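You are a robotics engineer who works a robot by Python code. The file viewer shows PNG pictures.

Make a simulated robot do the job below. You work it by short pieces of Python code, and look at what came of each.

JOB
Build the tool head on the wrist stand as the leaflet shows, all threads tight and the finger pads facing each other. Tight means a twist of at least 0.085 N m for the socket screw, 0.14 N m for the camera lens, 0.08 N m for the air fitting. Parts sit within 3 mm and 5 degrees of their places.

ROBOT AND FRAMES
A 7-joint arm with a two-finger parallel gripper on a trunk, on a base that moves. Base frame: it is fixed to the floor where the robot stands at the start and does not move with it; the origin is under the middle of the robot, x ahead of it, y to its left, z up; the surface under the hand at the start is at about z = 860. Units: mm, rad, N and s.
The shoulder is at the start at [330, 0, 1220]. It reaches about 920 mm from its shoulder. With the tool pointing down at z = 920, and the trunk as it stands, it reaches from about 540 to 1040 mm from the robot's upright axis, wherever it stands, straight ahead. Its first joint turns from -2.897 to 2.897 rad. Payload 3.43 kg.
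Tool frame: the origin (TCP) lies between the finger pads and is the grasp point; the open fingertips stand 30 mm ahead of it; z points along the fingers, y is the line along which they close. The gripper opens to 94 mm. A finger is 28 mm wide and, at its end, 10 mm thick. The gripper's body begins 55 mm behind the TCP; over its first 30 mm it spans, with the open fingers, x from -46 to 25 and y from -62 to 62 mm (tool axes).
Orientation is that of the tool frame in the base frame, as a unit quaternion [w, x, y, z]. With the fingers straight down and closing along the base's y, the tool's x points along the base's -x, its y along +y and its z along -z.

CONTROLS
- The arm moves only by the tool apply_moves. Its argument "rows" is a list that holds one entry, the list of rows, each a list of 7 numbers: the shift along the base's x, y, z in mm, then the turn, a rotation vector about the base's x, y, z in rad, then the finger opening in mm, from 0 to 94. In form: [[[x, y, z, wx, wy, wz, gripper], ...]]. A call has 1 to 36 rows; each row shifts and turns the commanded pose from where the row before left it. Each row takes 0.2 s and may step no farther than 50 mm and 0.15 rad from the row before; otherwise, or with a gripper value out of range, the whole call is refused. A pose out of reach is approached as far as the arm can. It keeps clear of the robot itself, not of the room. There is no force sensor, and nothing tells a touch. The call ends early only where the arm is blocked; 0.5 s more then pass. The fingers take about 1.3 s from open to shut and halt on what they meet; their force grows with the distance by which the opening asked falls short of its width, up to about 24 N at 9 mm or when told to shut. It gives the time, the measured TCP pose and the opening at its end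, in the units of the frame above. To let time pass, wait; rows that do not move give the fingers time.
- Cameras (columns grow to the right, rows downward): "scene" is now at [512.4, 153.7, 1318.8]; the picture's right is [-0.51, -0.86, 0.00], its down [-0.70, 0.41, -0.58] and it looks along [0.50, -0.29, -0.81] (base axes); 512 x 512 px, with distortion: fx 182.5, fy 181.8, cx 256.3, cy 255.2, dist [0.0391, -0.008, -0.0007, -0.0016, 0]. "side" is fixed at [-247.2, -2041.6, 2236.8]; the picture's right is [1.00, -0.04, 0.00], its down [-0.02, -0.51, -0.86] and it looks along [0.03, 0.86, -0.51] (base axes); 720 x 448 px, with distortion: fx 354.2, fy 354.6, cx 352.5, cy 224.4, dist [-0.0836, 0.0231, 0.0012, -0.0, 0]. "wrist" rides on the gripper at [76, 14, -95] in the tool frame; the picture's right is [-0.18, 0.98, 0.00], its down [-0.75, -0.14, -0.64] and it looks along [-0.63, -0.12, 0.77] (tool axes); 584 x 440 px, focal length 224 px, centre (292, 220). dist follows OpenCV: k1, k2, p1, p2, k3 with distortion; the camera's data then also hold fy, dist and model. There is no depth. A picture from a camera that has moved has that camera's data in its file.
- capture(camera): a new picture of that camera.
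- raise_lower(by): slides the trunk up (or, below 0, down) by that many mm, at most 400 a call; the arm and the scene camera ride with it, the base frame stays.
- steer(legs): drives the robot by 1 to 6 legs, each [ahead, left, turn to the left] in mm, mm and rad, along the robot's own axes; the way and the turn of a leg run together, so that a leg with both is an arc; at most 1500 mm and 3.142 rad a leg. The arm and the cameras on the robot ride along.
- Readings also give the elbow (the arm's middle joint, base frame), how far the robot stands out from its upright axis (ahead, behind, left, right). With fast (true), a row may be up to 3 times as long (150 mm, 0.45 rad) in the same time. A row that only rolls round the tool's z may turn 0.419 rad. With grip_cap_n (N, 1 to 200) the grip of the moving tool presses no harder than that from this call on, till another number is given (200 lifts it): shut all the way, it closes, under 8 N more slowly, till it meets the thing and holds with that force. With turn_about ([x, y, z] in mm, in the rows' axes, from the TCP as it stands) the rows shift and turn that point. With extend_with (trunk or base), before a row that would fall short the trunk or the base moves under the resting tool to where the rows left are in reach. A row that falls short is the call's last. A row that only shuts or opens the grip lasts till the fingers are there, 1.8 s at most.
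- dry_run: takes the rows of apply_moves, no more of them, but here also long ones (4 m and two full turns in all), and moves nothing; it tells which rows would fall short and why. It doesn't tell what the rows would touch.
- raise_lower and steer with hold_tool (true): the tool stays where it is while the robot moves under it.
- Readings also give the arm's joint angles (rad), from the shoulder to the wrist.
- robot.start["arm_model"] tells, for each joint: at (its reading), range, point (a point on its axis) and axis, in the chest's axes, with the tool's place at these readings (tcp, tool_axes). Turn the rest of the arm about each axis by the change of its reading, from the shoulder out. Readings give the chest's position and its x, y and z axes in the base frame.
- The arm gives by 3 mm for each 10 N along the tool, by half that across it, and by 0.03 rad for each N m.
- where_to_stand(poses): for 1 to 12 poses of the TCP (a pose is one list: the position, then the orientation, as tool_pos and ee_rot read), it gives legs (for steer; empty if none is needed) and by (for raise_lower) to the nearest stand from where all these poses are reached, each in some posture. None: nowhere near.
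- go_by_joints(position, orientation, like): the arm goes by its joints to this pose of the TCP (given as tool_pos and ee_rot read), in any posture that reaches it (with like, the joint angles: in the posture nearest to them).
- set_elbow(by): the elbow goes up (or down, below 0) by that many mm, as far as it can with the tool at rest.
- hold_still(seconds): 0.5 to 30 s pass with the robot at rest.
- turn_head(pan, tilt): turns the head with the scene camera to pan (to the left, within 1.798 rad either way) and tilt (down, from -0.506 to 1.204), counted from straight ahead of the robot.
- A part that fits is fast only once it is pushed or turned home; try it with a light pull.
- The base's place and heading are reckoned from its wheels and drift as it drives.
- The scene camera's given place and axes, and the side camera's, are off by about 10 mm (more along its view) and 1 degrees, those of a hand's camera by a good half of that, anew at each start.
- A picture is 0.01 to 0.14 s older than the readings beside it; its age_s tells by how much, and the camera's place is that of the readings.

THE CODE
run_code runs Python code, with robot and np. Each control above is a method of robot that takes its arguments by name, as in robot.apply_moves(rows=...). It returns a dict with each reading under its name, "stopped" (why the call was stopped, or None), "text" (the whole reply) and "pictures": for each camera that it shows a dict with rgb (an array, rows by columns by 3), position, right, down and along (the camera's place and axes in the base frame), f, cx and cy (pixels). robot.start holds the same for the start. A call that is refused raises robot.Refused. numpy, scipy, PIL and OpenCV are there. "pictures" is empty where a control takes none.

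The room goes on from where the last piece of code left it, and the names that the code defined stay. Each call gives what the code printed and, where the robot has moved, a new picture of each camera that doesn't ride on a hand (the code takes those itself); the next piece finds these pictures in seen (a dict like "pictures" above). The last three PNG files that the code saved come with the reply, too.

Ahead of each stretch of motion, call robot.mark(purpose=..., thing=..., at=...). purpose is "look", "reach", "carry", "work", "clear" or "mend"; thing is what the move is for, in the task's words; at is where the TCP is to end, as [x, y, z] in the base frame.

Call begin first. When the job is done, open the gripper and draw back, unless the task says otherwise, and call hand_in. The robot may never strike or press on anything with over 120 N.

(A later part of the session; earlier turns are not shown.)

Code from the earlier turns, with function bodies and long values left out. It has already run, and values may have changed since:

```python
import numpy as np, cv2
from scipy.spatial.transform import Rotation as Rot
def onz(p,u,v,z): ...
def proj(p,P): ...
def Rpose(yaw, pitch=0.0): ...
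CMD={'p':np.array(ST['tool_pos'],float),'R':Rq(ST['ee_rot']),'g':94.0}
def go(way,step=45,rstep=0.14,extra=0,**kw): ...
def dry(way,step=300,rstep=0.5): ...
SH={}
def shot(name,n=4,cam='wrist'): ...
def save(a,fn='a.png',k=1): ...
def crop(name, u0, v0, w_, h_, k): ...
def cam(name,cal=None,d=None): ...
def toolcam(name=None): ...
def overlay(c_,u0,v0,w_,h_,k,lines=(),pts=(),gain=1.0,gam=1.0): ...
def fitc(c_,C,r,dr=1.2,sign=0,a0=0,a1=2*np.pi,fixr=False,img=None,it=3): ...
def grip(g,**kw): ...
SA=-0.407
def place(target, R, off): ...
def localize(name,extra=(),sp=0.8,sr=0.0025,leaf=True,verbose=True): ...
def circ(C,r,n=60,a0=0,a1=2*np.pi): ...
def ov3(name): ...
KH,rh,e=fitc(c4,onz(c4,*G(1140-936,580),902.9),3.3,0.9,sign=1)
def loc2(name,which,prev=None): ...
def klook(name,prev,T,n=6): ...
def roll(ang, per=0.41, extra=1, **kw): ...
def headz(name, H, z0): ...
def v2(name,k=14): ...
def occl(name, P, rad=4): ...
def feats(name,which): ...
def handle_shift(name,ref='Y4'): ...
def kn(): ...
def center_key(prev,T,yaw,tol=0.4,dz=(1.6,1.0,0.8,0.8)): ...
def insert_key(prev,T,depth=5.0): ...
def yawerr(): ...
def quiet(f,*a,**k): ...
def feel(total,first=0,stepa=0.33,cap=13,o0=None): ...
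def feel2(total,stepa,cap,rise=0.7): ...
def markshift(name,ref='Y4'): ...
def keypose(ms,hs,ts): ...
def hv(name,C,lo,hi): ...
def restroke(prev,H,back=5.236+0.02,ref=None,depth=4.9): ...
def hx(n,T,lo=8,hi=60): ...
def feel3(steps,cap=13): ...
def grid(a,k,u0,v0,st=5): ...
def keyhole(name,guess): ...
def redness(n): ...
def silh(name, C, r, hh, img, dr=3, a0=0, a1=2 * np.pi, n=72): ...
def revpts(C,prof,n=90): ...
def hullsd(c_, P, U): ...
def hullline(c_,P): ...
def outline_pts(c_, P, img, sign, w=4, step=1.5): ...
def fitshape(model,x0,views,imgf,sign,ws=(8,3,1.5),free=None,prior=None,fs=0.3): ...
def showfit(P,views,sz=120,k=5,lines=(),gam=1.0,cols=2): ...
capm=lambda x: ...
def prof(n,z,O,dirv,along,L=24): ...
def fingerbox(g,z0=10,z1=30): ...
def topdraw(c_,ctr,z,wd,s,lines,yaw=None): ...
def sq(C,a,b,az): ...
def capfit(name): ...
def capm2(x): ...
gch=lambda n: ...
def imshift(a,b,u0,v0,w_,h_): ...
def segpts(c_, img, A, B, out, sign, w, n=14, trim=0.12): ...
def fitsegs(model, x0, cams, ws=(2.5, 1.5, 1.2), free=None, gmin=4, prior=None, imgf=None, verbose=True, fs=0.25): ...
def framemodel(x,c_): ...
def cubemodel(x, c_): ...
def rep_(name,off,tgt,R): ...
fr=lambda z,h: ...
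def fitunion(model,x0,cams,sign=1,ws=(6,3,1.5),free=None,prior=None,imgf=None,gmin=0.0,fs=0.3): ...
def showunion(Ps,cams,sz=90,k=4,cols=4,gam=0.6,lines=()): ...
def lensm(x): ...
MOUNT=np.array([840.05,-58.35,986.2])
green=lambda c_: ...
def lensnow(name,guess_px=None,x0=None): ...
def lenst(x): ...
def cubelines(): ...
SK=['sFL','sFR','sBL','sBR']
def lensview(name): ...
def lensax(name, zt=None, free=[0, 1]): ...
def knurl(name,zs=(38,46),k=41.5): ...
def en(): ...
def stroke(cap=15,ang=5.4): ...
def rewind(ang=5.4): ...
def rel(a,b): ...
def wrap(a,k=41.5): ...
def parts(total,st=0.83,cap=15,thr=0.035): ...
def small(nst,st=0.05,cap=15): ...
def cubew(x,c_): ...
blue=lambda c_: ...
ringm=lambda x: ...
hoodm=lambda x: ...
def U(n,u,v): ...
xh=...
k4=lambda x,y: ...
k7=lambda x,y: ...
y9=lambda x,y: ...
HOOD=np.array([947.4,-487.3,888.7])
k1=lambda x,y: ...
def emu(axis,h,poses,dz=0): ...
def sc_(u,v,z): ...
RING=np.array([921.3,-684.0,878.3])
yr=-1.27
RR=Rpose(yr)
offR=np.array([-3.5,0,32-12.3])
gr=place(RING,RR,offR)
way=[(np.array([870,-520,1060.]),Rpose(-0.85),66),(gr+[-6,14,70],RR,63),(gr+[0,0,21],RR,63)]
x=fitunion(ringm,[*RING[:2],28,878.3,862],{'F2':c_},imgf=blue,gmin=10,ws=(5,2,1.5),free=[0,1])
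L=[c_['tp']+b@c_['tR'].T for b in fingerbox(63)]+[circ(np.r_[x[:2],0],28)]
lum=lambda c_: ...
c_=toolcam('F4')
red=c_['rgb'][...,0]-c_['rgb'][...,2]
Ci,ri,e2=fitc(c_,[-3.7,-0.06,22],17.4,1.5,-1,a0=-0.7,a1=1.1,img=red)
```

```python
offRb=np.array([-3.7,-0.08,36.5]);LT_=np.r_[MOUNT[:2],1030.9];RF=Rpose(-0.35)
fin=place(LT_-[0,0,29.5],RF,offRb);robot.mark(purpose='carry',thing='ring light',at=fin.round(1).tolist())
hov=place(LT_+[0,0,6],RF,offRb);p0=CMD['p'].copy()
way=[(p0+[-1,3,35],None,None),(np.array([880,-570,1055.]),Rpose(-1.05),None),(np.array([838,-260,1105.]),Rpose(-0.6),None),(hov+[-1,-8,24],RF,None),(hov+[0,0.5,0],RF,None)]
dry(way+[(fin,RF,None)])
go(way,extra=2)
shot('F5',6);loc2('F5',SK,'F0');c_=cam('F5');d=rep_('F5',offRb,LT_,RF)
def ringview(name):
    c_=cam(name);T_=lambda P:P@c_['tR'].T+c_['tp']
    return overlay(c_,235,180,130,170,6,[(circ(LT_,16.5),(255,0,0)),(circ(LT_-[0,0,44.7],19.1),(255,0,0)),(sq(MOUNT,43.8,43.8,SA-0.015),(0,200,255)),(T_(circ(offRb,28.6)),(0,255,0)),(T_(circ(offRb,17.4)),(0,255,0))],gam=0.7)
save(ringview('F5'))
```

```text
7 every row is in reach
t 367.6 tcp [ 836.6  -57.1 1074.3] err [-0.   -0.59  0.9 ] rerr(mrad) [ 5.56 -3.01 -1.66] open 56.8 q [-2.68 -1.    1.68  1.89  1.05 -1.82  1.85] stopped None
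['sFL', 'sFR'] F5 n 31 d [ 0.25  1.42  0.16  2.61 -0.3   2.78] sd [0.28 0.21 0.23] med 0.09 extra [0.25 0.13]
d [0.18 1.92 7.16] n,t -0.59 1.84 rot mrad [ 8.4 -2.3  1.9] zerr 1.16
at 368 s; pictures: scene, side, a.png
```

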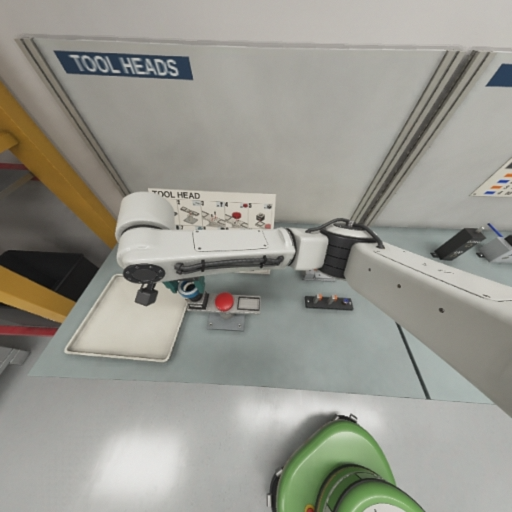

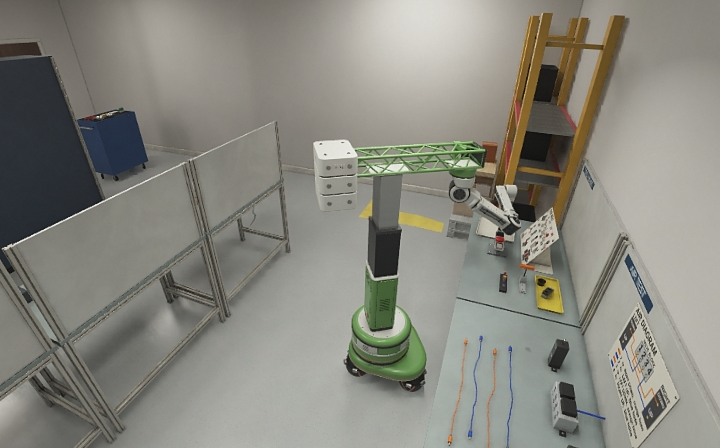

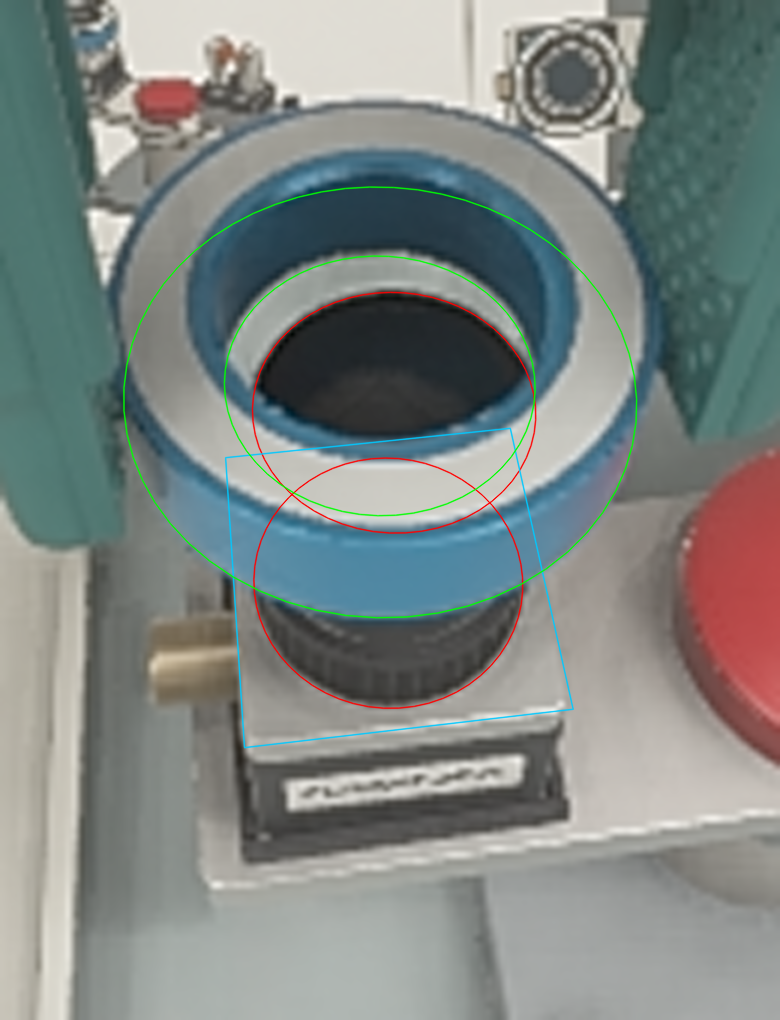

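```python
go([(CMD['p']+[-0.7*d[0],-0.7*d[1],-(d[2]-1.8)],Rot.from_rotvec([-0.004,0,0]).as_matrix()@RF,None)],extra=2)
shot('F6',6);loc2('F6',SK,'F5');d=rep_('F6',offRb,LT_,RF);save(ringview('F6'))
```

```text
t 368.3 tcp [ 837.4  -57.1 1067.8] err [ 0.93  0.75 -0.24] rerr(mrad) [11.53 -3.36 -1.65] open 56.8 q [-2.67 -1.    1.67  1.89  1.04 -1.81  1.84] stopped None
['sFL', 'sFR'] F6 n 35 d [-0.69  0.    0.53  0.07  0.72  2.67] sd [0.27 0.2  0.23] med 0.09 extra [0.18 0.16]
d [-0.08  0.33  1.66] n,t -0.2 0.27 rot mrad [ 9.1 -3.8  1.6] zerr 1.01
at 368 s; pictures: scene, side, a.png
```

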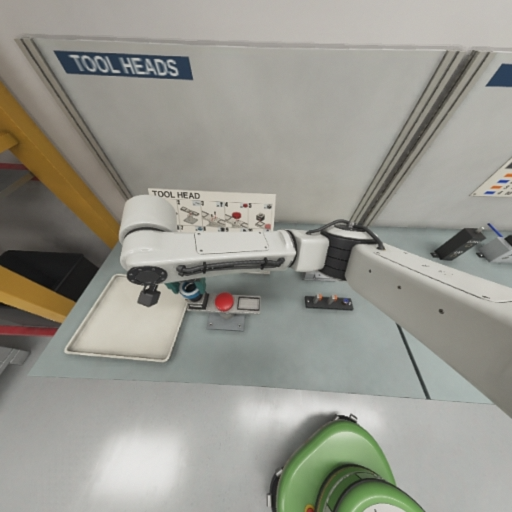

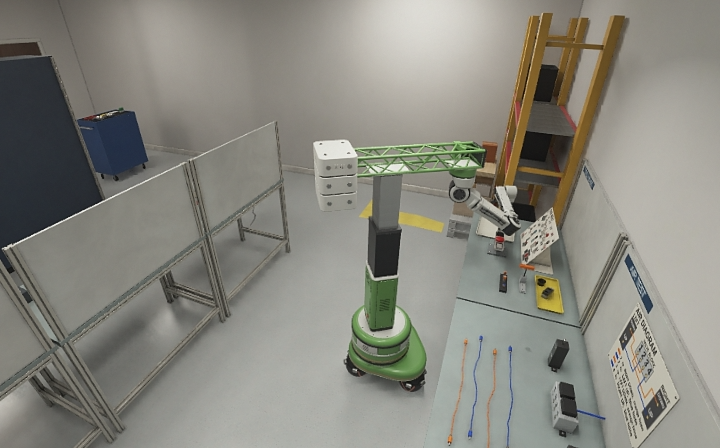

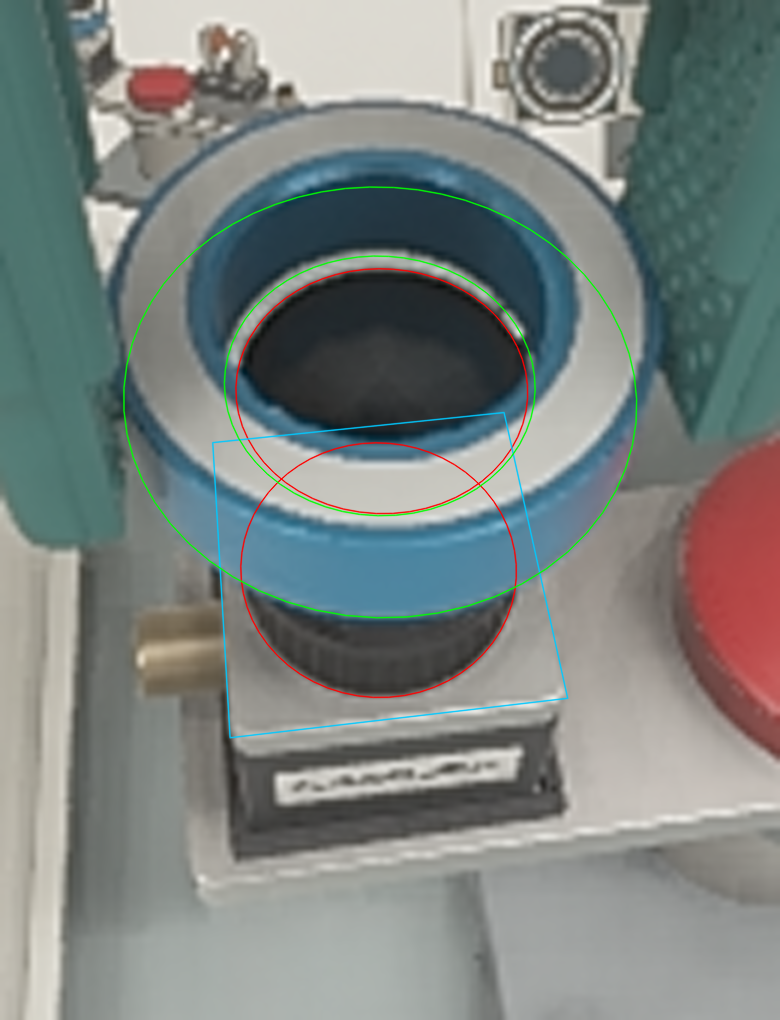

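```python
go([(CMD['p']+[-0.1,-0.15,-(d[2]+4.5)],None,None)],extra=2,step=3.2)
shot('F7',6);loc2('F7',SK,'F6');d=rep_('F7',offRb,LT_,RF);save(ringview('F7'))
```

```text
t 369.2 tcp [ 835.7  -57.6 1061.9] err [-0.67  0.4   0.02] rerr(mrad) [ 9.56 -3.02 -1.65] open 56.8 q [-2.67 -0.99  1.66  1.88  1.03 -1.8   1.84] stopped None
['sFL', 'sFR'] F7 n 33 d [ 0.41  1.13  0.69 -0.1  -1.1   2.86] sd [0.26 0.2  0.23] med 0.08 extra [0.18 0.18]
d [-0.46  0.81 -4.77] n,t -0.74 0.56 rot mrad [ 7.5 -2.2  1.2] zerr 0.75
at 369 s; pictures: scene, side, a.png
```

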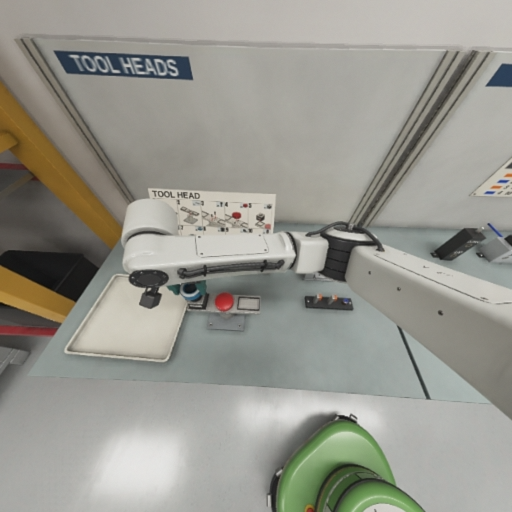

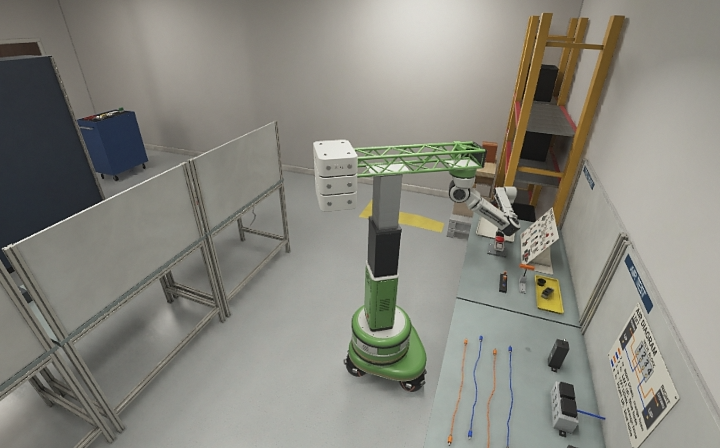

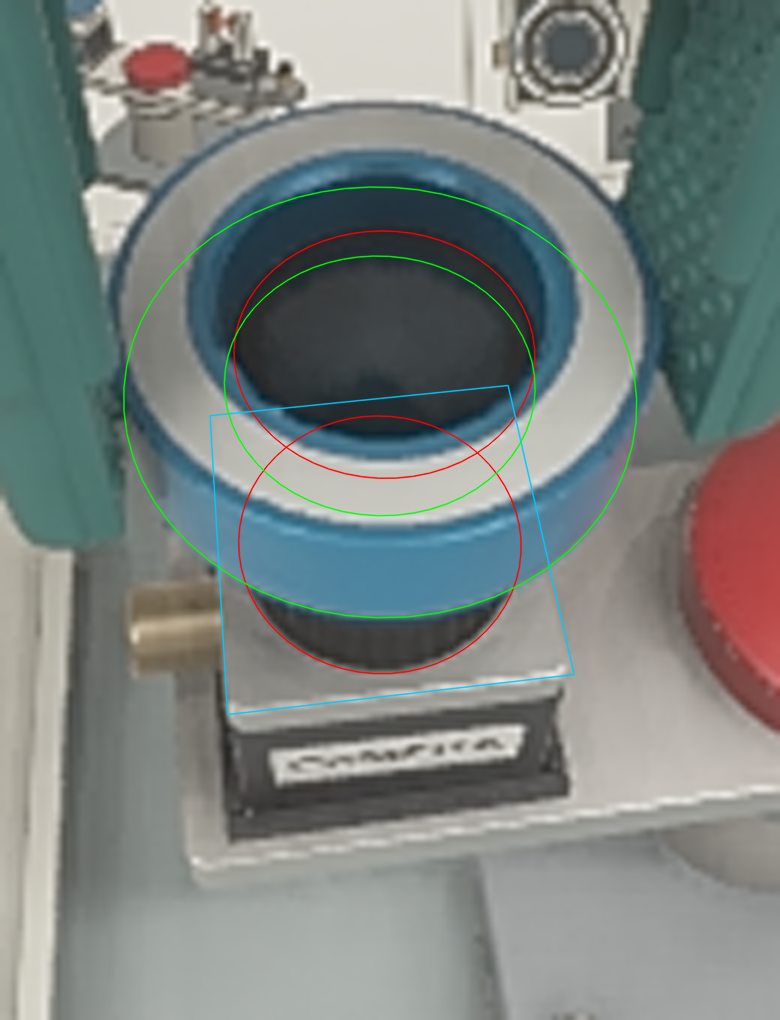

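```python
go([(CMD['p']+[0.3,-0.6,-10],None,None),(CMD['p']+[0.3,-0.6,-(29.5+d[2])-1.8],None,None)],extra=2,step=6)
SEAT=LT_-[0,0,29.5]
shot('F8',6);loc2('F8',SK,'F7');d=rep_('F8',offRb,SEAT,RF);save(ringview('F8'))
```

```text
t 370.7 tcp [ 836.2  -58.5 1039.7] err [-0.47  0.1   4.34] rerr(mrad) [ 9.21 -4.98  0.32] open 56.8 q [-2.67 -0.97  1.62  1.85  0.99 -1.76  1.82] stopped None
['sFL', 'sFR'] F8 n 36 d [-0.25  0.79  0.44  0.33  0.39  3.64] sd [0.22 0.16 0.21] med 0.08 extra [0.14 0.12]
d [-0.33  0.18  1.95] n,t -0.37 0.03 rot mrad [ 6.8 -2.3  2.7] zerr 4.5
at 371 s; pictures: scene, side, a.png
```

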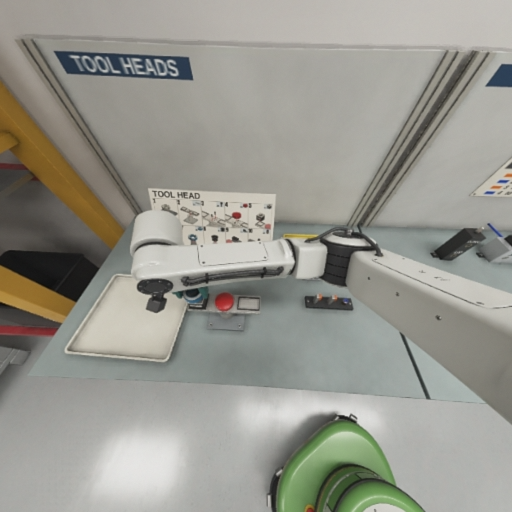

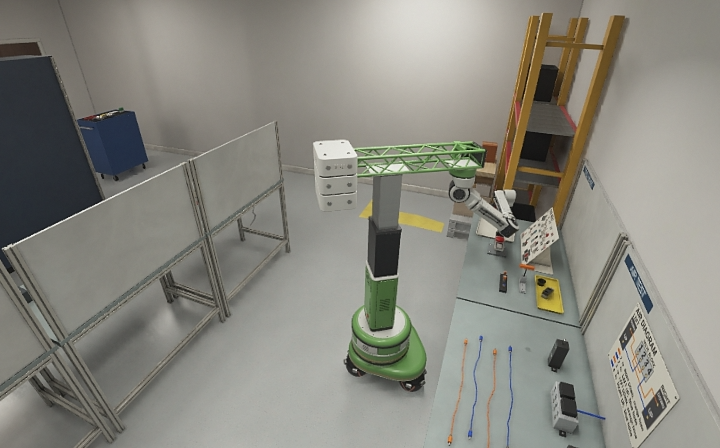

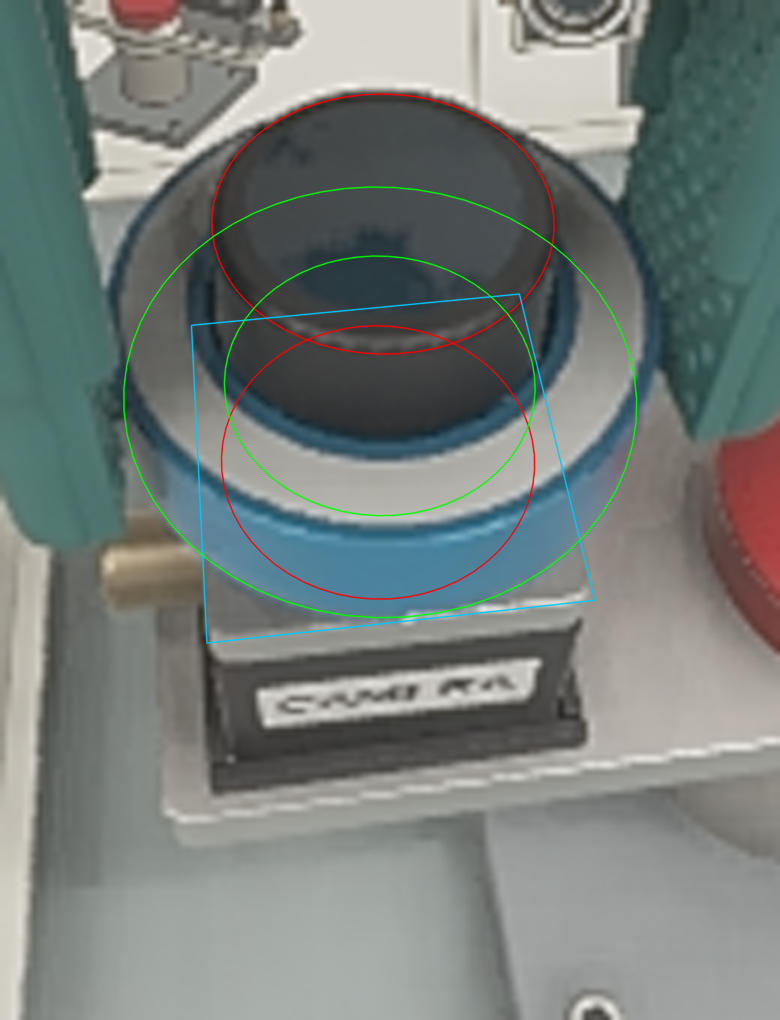

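```python
robot.mark(purpose='work',thing='ring light',at=fin.round(1).tolist())
go([(CMD['p']+[0,0,-3.2],None,None)],extra=3,step=1.6)
shot('F9',6);loc2('F9',SK,'F8');d=rep_('F9',offRb,SEAT,RF)
print('ring in hand',imshift('F8','F9',270,255,60,22),'lens top',imshift('F8','F9',280,188,40,16),'label',imshift('F8','F9',275,286,55,20))
save(np.hstack([crop('E36',255,230,95,70,7),crop('E6',255,230,95,70,7)])**0.6*9.2)
```

```text
t 371.8 tcp [ 836.2  -58.5 1039.6] err [-0.47  0.1   7.44] rerr(mrad) [ 7.24 -4.63  0.32] open 56.8 q [-2.67 -0.97  1.62  1.85  0.99 -1.76  1.82] stopped None
['sFL', 'sFR'] F9 n 37 d [-0.4   0.9   0.32 -0.51 -0.35  3.81] sd [0.22 0.16 0.21] med 0.09 extra [0.19 0.12]
d [-0.39  0.19  1.7 ] n,t -0.43 0.02 rot mrad [ 4.9 -4.2  3.6] zerr 7.44
ring in hand [-0.04 -0.01] lens top [ 0.08 -0.19] label [0.07 0.05]
at 372 s; pictures: scene, side, a.png
```

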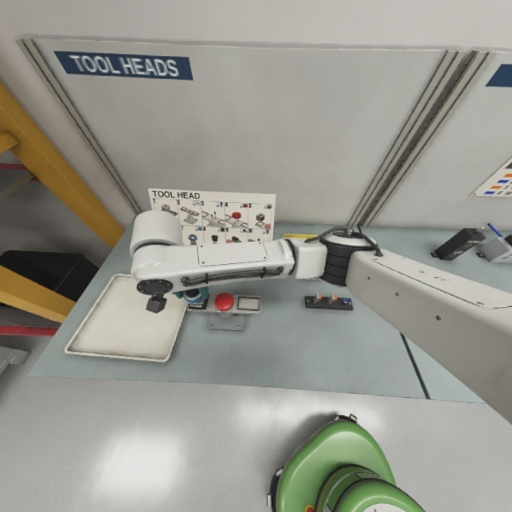

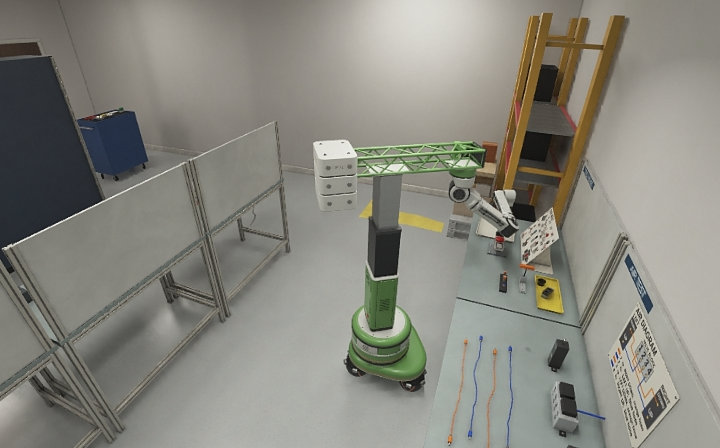

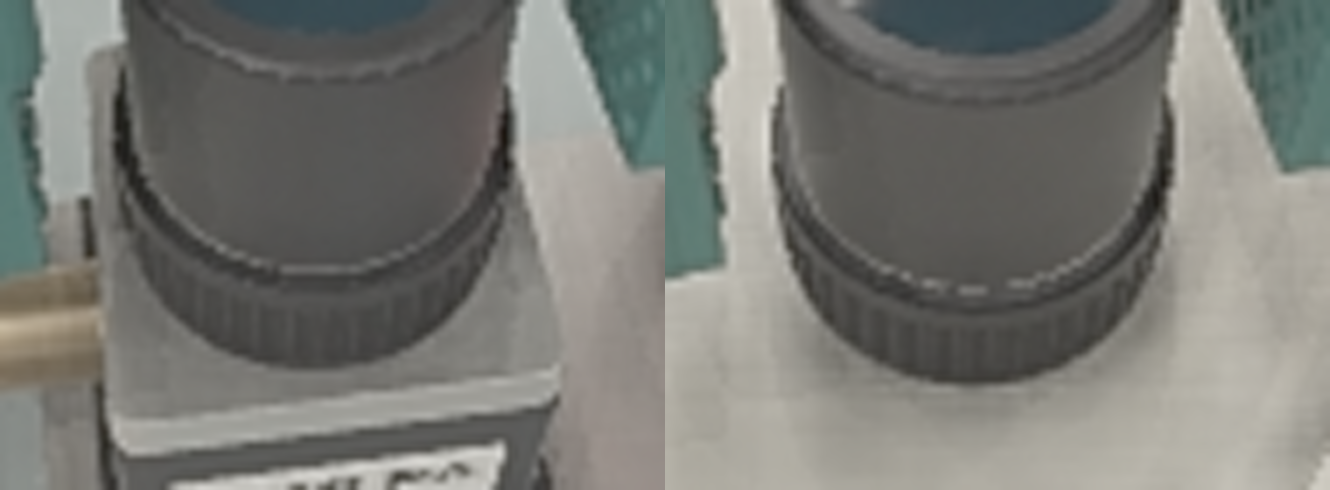

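```python
z0=cam('F9')['tp'][2]
robot.mark(purpose='clear',thing='ring light',at=[836,-75,1095])
go([(np.r_[CMD['p'][:2],z0-1.5],None,None)],step=7)
grip(70)
p0=CMD['p'].copy()
go([(p0+[0,0,36],None,70),(p0+[0,-16,56],Rpose(-0.1),68)],extra=2)
shot('F10',6);loc2('F10',SK,'F9');c_=cam('F10')
C,r,e=fitc(c_,np.r_[MOUNT[:2],1018.5],26.9,2,-1,a0=-0.1+np.pi-1.9,a1=-0.1+np.pi+1.9);print(C,r,e)
save(SH['F10']['rgb'][::-1,::-1],'a.png',2)
save(np.hstack([topdraw(cam(n),KH,984.7,130,4,[sq(KH,90,22,-0.41)]) for n in ['F1','Y9']]),'b.png')
```

```text
t 372.2 tcp [ 836.2  -58.5 1039.7] err [-0.47  0.1   1.61] rerr(mrad) [ 7.59 -2.66  0.31] open 56.8 q [-2.67 -0.97  1.62  1.85  0.99 -1.76  1.82] stopped None
t 373.2 tcp [ 834.2  -58.4 1038.3] err [-2.47  0.2   0.21] rerr(mrad) [ 7.59 -2.66  0.31] open 70.4 q [-2.66 -0.96  1.62  1.85  0.99 -1.76  1.82] stopped None
t 374.7 tcp [ 836.7  -74.  1095. ] err [0.03 0.6  0.91] rerr(mrad) [ 7.69 -6.39 -2.01] open 68.3 q [-2.62 -1.06  1.67  1.95  1.11 -1.82  1.62] stopped None
['sFL', 'sFR'] F10 n 38 d [-0.83  0.64  0.01  0.69  2.36  2.22] sd [0.34 0.19 0.25] med 0.09 extra [0.1  0.06]
[ 839.86  -58.49 1018.5 ] 27.01264912442924 0.06886670387540242
at 375 s; pictures: scene, side, a.png, b.png
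```

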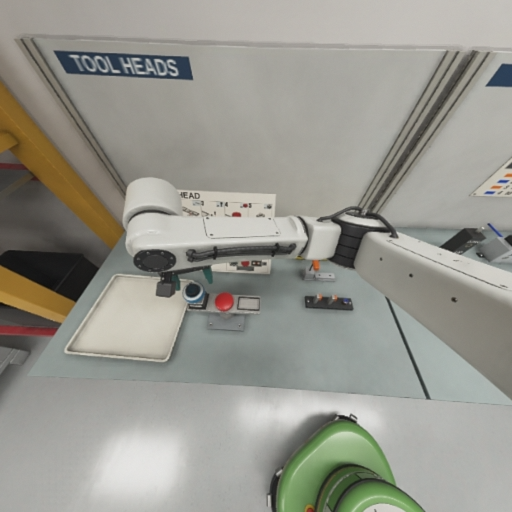

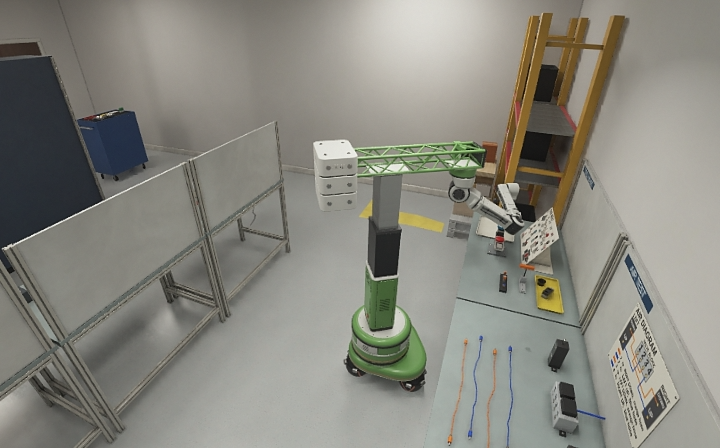

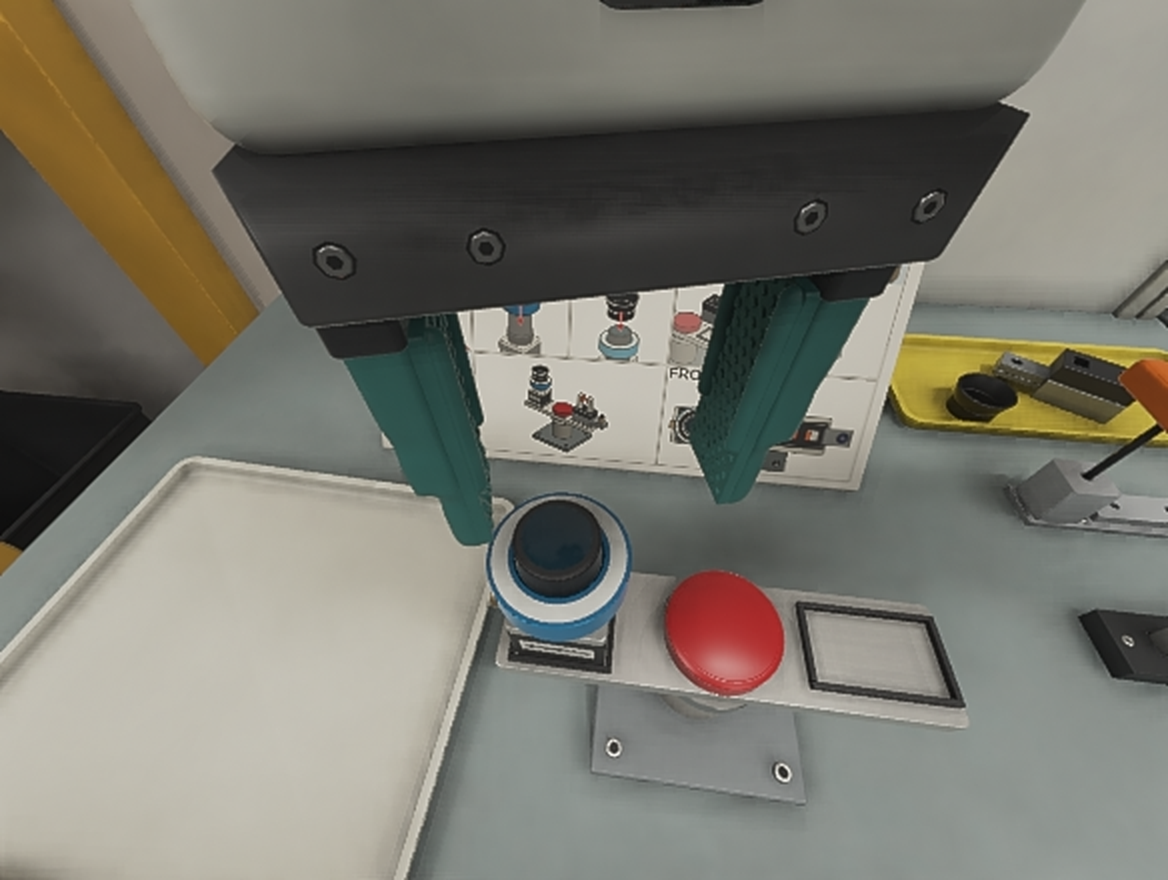

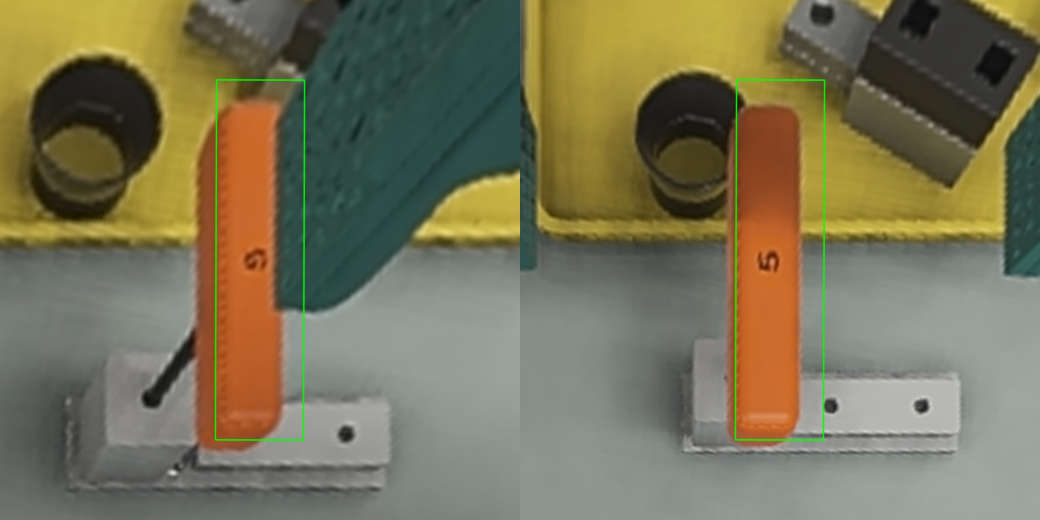

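```python
yh=2.71;RH=Rpose(yh);offH=np.array([0,0,15.0]);gh=place(HOOD,RH,offH)
robot.mark(purpose='reach',thing='lens hood',at=gh.round(1).tolist())
p0=CMD['p'].copy()
way=[(np.array([850,-230,1098.]),Rpose(0.85),62),(np.array([905,-400,1075.]),Rpose(1.85),58),(gh+[-3,6,135],Rpose(2.55),58),(gh+[0,0,90],RH,58),(gh+[0,0,26],RH,58)]
dry(way+[(gh,RH,58)])
go(way,extra=2)
shot('G1',6);localize('G1');c_=cam('G1');print(c_['tp']-gh)
x=fitunion(hoodm,xh,{'G1':c_},gmin=20,ws=(5,2,1.5),free=[0,1]);print('hood in tool',c_['tR'].T@(np.r_[x[:2],888.7]-c_['tp']))
x2=fitunion(hoodm,x,{'G1':c_,'F1':cam('F1'),'K7':cam('K7'),'F10':cam('F10')},gmin=20,ws=(2,1.5))
save(SH['G1']['rgb'][::-1,::-1],'a.png',2);save(showunion(hoodm(x),{'G1':c_},sz=110,k=7,cols=1),'b.png')
```

```text
9 every row is in reach
t 380.0 tcp [ 948.4 -487.8  929.6] err [ 1.  -0.5 -0.1] rerr(mrad) [-8.91  6.05  0.33] open 57.9 q [-2.05 -0.92  1.64  1.33  0.92 -1.49 -2.29] stopped None
no points
[ 0.62 -0.06 25.98]
fit [944.88, -488.9, 23.97, 19.52, 888.65, 874.38, 861.07] {'G1': (109, 0.29)}
hood in tool [-2.03  2.26 41.02]
fit [945.56, -488.88, 24.17, 19.81, 889.38, 877.33, 862.71] {'G1': (107, 0.1), 'F1': (55, 0.27), 'K7': (106, 0.19), 'F10': (50, 0.5)}
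at 380 s; pictures: scene, side, a.png, b.png
```

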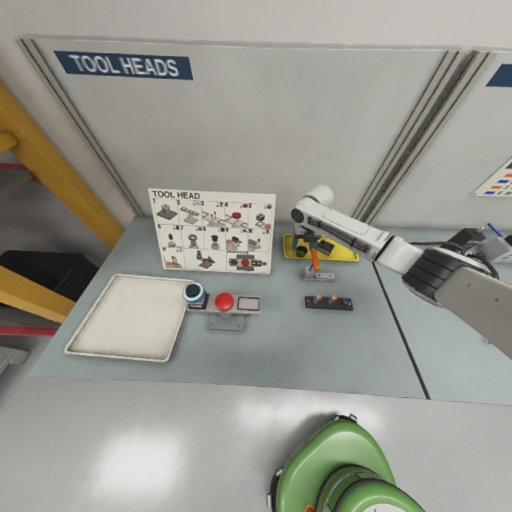

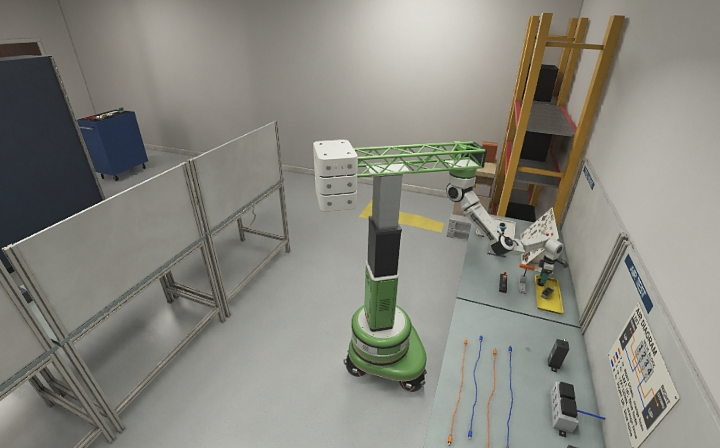

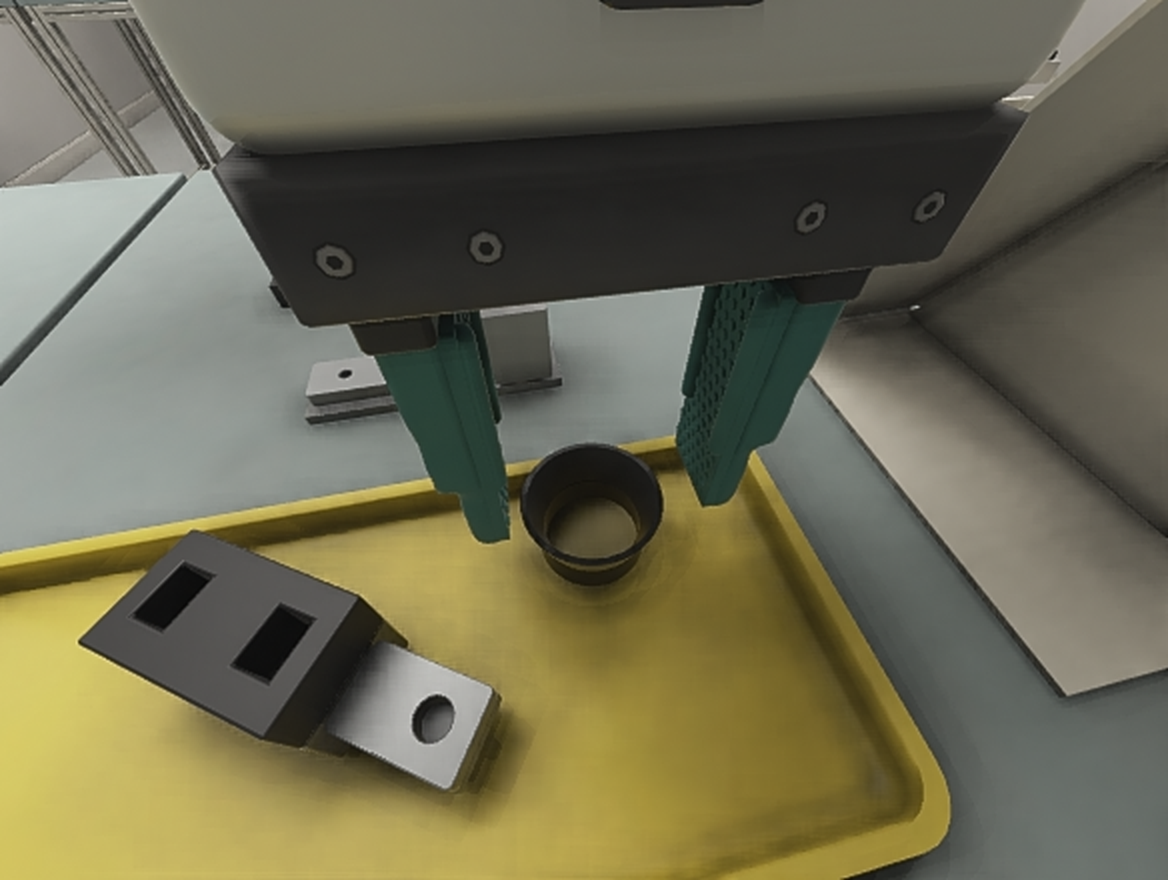

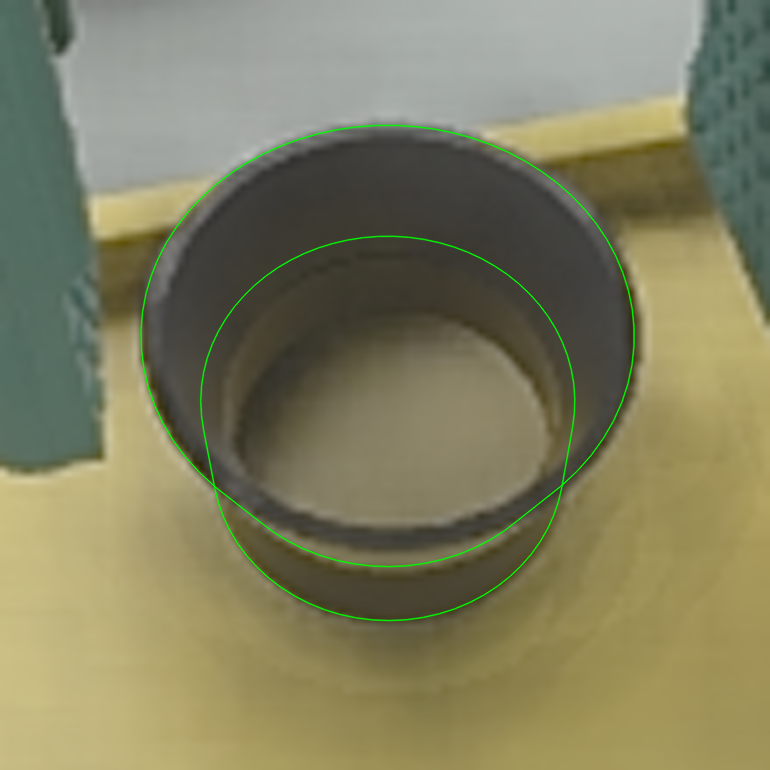

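```python
HOOD=np.r_[x2[:2],x2[4]];xh2=x2.copy();dd=HOOD+[0,0,15]-c_['tp']
Rc_=Rot.from_rotvec([0.005,-0.003,0]).as_matrix()@RH
go([(CMD['p']+[0.9*dd[0],0.9*dd[1],-8],Rc_,None),(CMD['p']+[0.9*dd[0],0.9*dd[1],dd[2]],None,None)],step=12,extra=2)
shot('G2',6);c_=cam('G2');x=fitunion(hoodm,xh2,{'G2':c_},gmin=20,ws=(4,2,1.5),free=[0,1]);e=c_['tR'].T@(np.r_[x[:2],HOOD[2]]-c_['tp']);print('hood in tool',e)
if abs(e[1])<2.5 and abs(e[0])<3:
    grip(0,grip_cap_n=200)
    shot('G3',6);c_=cam('G3');x=fitunion(hoodm,x,{'G3':c_},gmin=20,ws=(4,2,1.5),free=[0,1]);print('hood in tool',c_['tR'].T@(np.r_[x[:2],HOOD[2]]-c_['tp']))
    save(showunion(hoodm(x),{'G3':c_},sz=130,k=7,cols=1),'b.png')
```

```text
t 381.1 tcp [ 945.8 -489.4  904.3] err [ 0.61 -0.73 -0.1 ] rerr(mrad) [-6.53  5.38  0.33] open 57.9 q [-2.07 -0.9   1.63  1.26  0.92 -1.43 -2.32] stopped None
fit [945.83, -488.91, 24.17, 19.81, 889.38, 877.33, 862.71] {'G2': (73, 0.1)}
hood in tool [-0.67 -0.07 15.23]
t 382.4 tcp [ 945.4 -488.9  904.8] err [ 0.21 -0.23  0.4 ] rerr(mrad) [-9.34  1.9   0.32] open 47.1 q [-2.06 -0.9   1.62  1.28  0.91 -1.43 -2.31] stopped None
fit [945.41, -488.48, 24.17, 19.81, 889.38, 877.33, 862.71] {'G3': (62, 0.1)}
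hood in tool [ 0.01 -0.17 15.48]
at 382 s; pictures: scene, side, b.png
```

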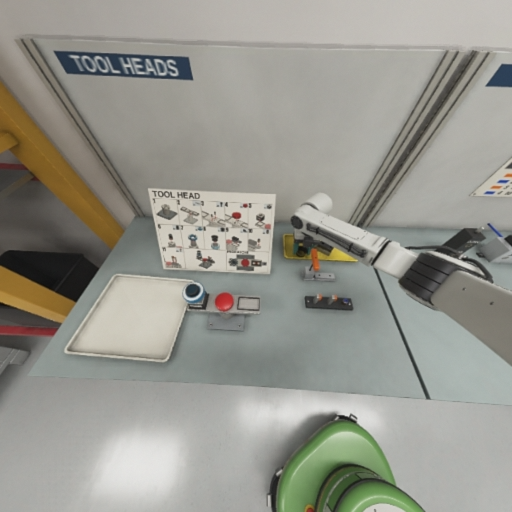

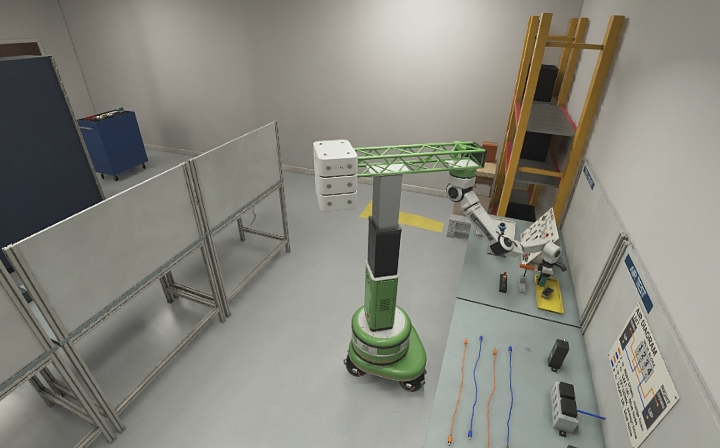

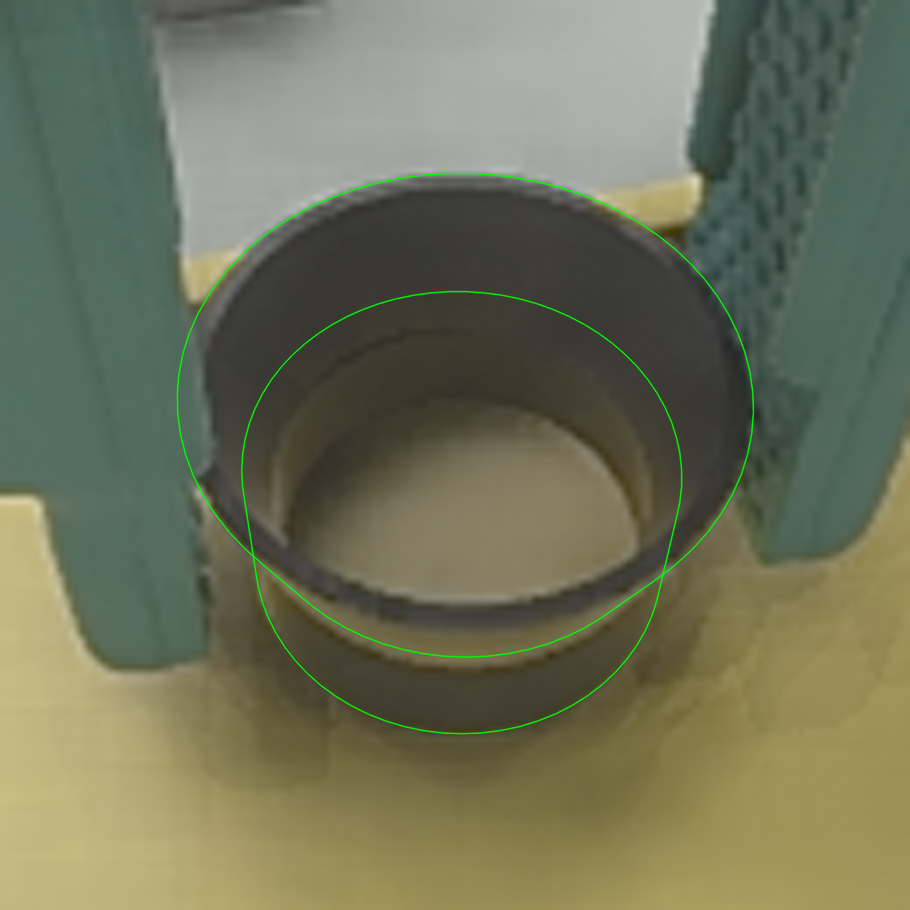

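```python
offHb=np.array([0.0,-0.17,42.4]);RG=Rpose(1.85)
fin=place(LT_-[0,0,12],RG,offHb);robot.mark(purpose='carry',thing='lens hood',at=fin.round(1).tolist())
hov=place(LT_+[0,0,6],RG,offHb);p0=CMD['p'].copy()
way=[(p0+[1,0,40],None,None),(p0+[1,0,100],Rpose(2.68),None),(p0+[-12,22,160],Rpose(2.55),None),(np.array([850,-270,1108.]),Rpose(2.15),None),(hov+[-1,-10,22],RG,None),(hov+[0,-1,0],RG,None)]
dry(way)
go(way,extra=2)
shot('G4',6);loc2('G4',SK,'F9');c_=cam('G4');d=rep_('G4',offHb,LT_,RG)
def hoodt(x):
    cx,cy,z,ty,tx=x;R=Rot.from_rotvec([tx,ty,0]).as_matrix()
    return [np.array([cx,cy,z])+revpts([0,0],[(24.17,0),(19.81,12.05)],72)@R.T,np.array([cx,cy,z])+revpts([0,0],[(19.81,12.05),(19.81,26.7)],72)@R.T]
def hoodview(name,xx):
    c_=cam(name);T_=lambda P:P@c_['tR'].T+c_['tp']
    return overlay(c_,235,180,130,170,6,[(circ(LT_,16.5),(255,0,0)),(circ(LT_-[0,0,12.4],26.9),(0,200,255))]+[(hullline(c_,T_(P)),(0,255,0)) for P in hoodt(xx)]+[(T_(circ(offHb,17.4)),(255,255,0))],gam=0.6)
xht=fitunion(hoodt,[0,-0.17,15.5,0,0],{'G4':toolcam('G4')},gmin=15,ws=(2.5,1.5),free=[0,1,3])
save(hoodview('G4',xht))
```

```text
6 every row is in reach
t 386.1 tcp [ 839.   -58.1 1079.8] err [-0.89  1.3   0.5 ] rerr(mrad) [-0.79  5.6   1.79] open 47.1 q [-2.69 -1.    1.71  1.88  1.05 -1.85 -0.37] stopped None
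['sBL'] G4 n 46 d [-0.64  0.02  0.68 -4.27  0.12  3.73] sd [0.21 0.21 0.24] med 0.06 extra [0.04]
d [-0.79  0.94  7.03] n,t -1.1 0.55 rot mrad [-2.5  8.2  5.6] zerr 1.03
fit [-0.26, -0.18, 15.5, 0.01, 0.0] {'G4': (88, 0.11)}
at 386 s; pictures: scene, side, a.png
```

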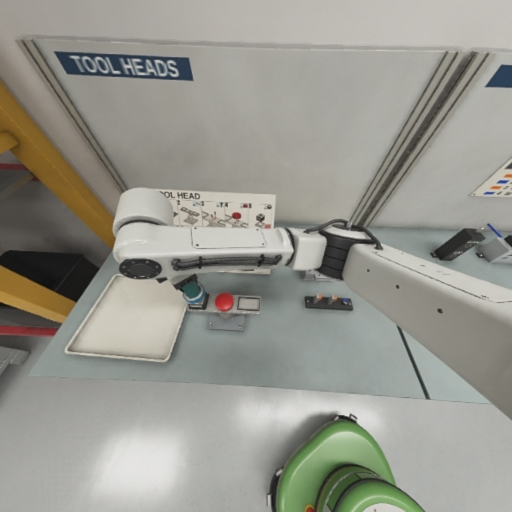

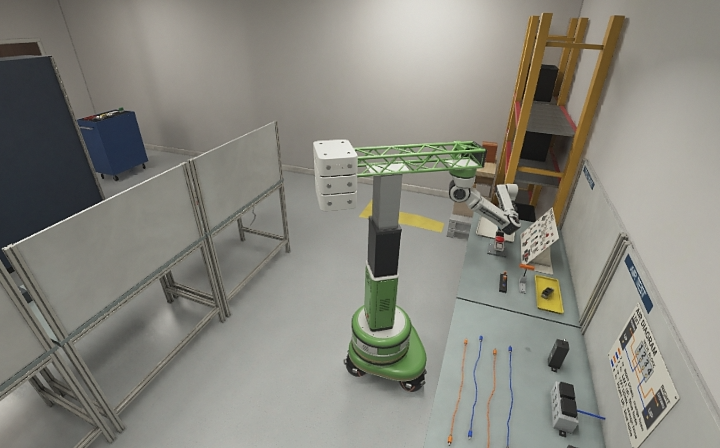

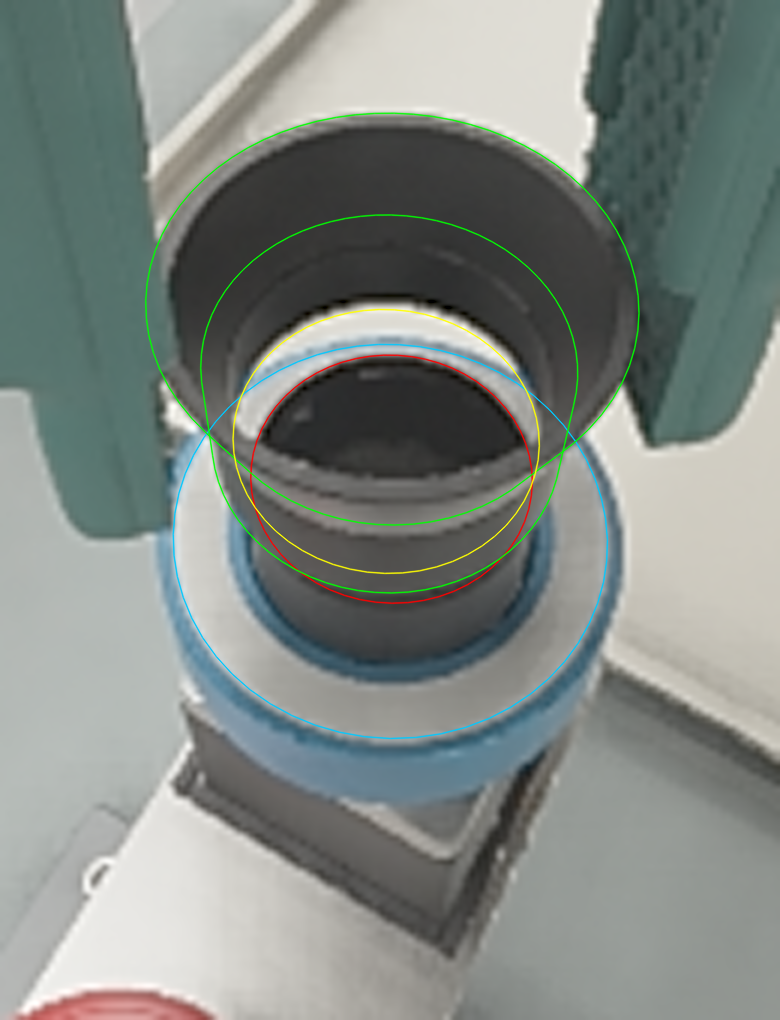

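```python
offHb=np.array([-0.1,-0.18,42.3])
go([(CMD['p']+[-0.7*d[0],-0.7*d[1],-(d[2]-1.8)],None,None)],extra=2)
shot('G5',6);loc2('G5',SK,'G4');d=rep_('G5',offHb,LT_,RG);save(hoodview('G5',xht))
```

```text
t 386.8 tcp [ 840.9  -60.  1074.7] err [0.46 0.06 0.63] rerr(mrad) [-0.79  5.6   1.79] open 47.1 q [-2.68 -0.99  1.7   1.87  1.04 -1.84 -0.38] stopped None
['sBL'] G5 n 45 d [-0.36  0.41  0.63  0.2  -1.6   3.51] sd [0.21 0.21 0.25] med 0.06 extra [0.05]
d [ 0.21 -0.54  2.22] n,t 0.41 -0.41 rot mrad [0.7 6.3 5.2] zerr 1.36
at 387 s; pictures: scene, side, a.png
```

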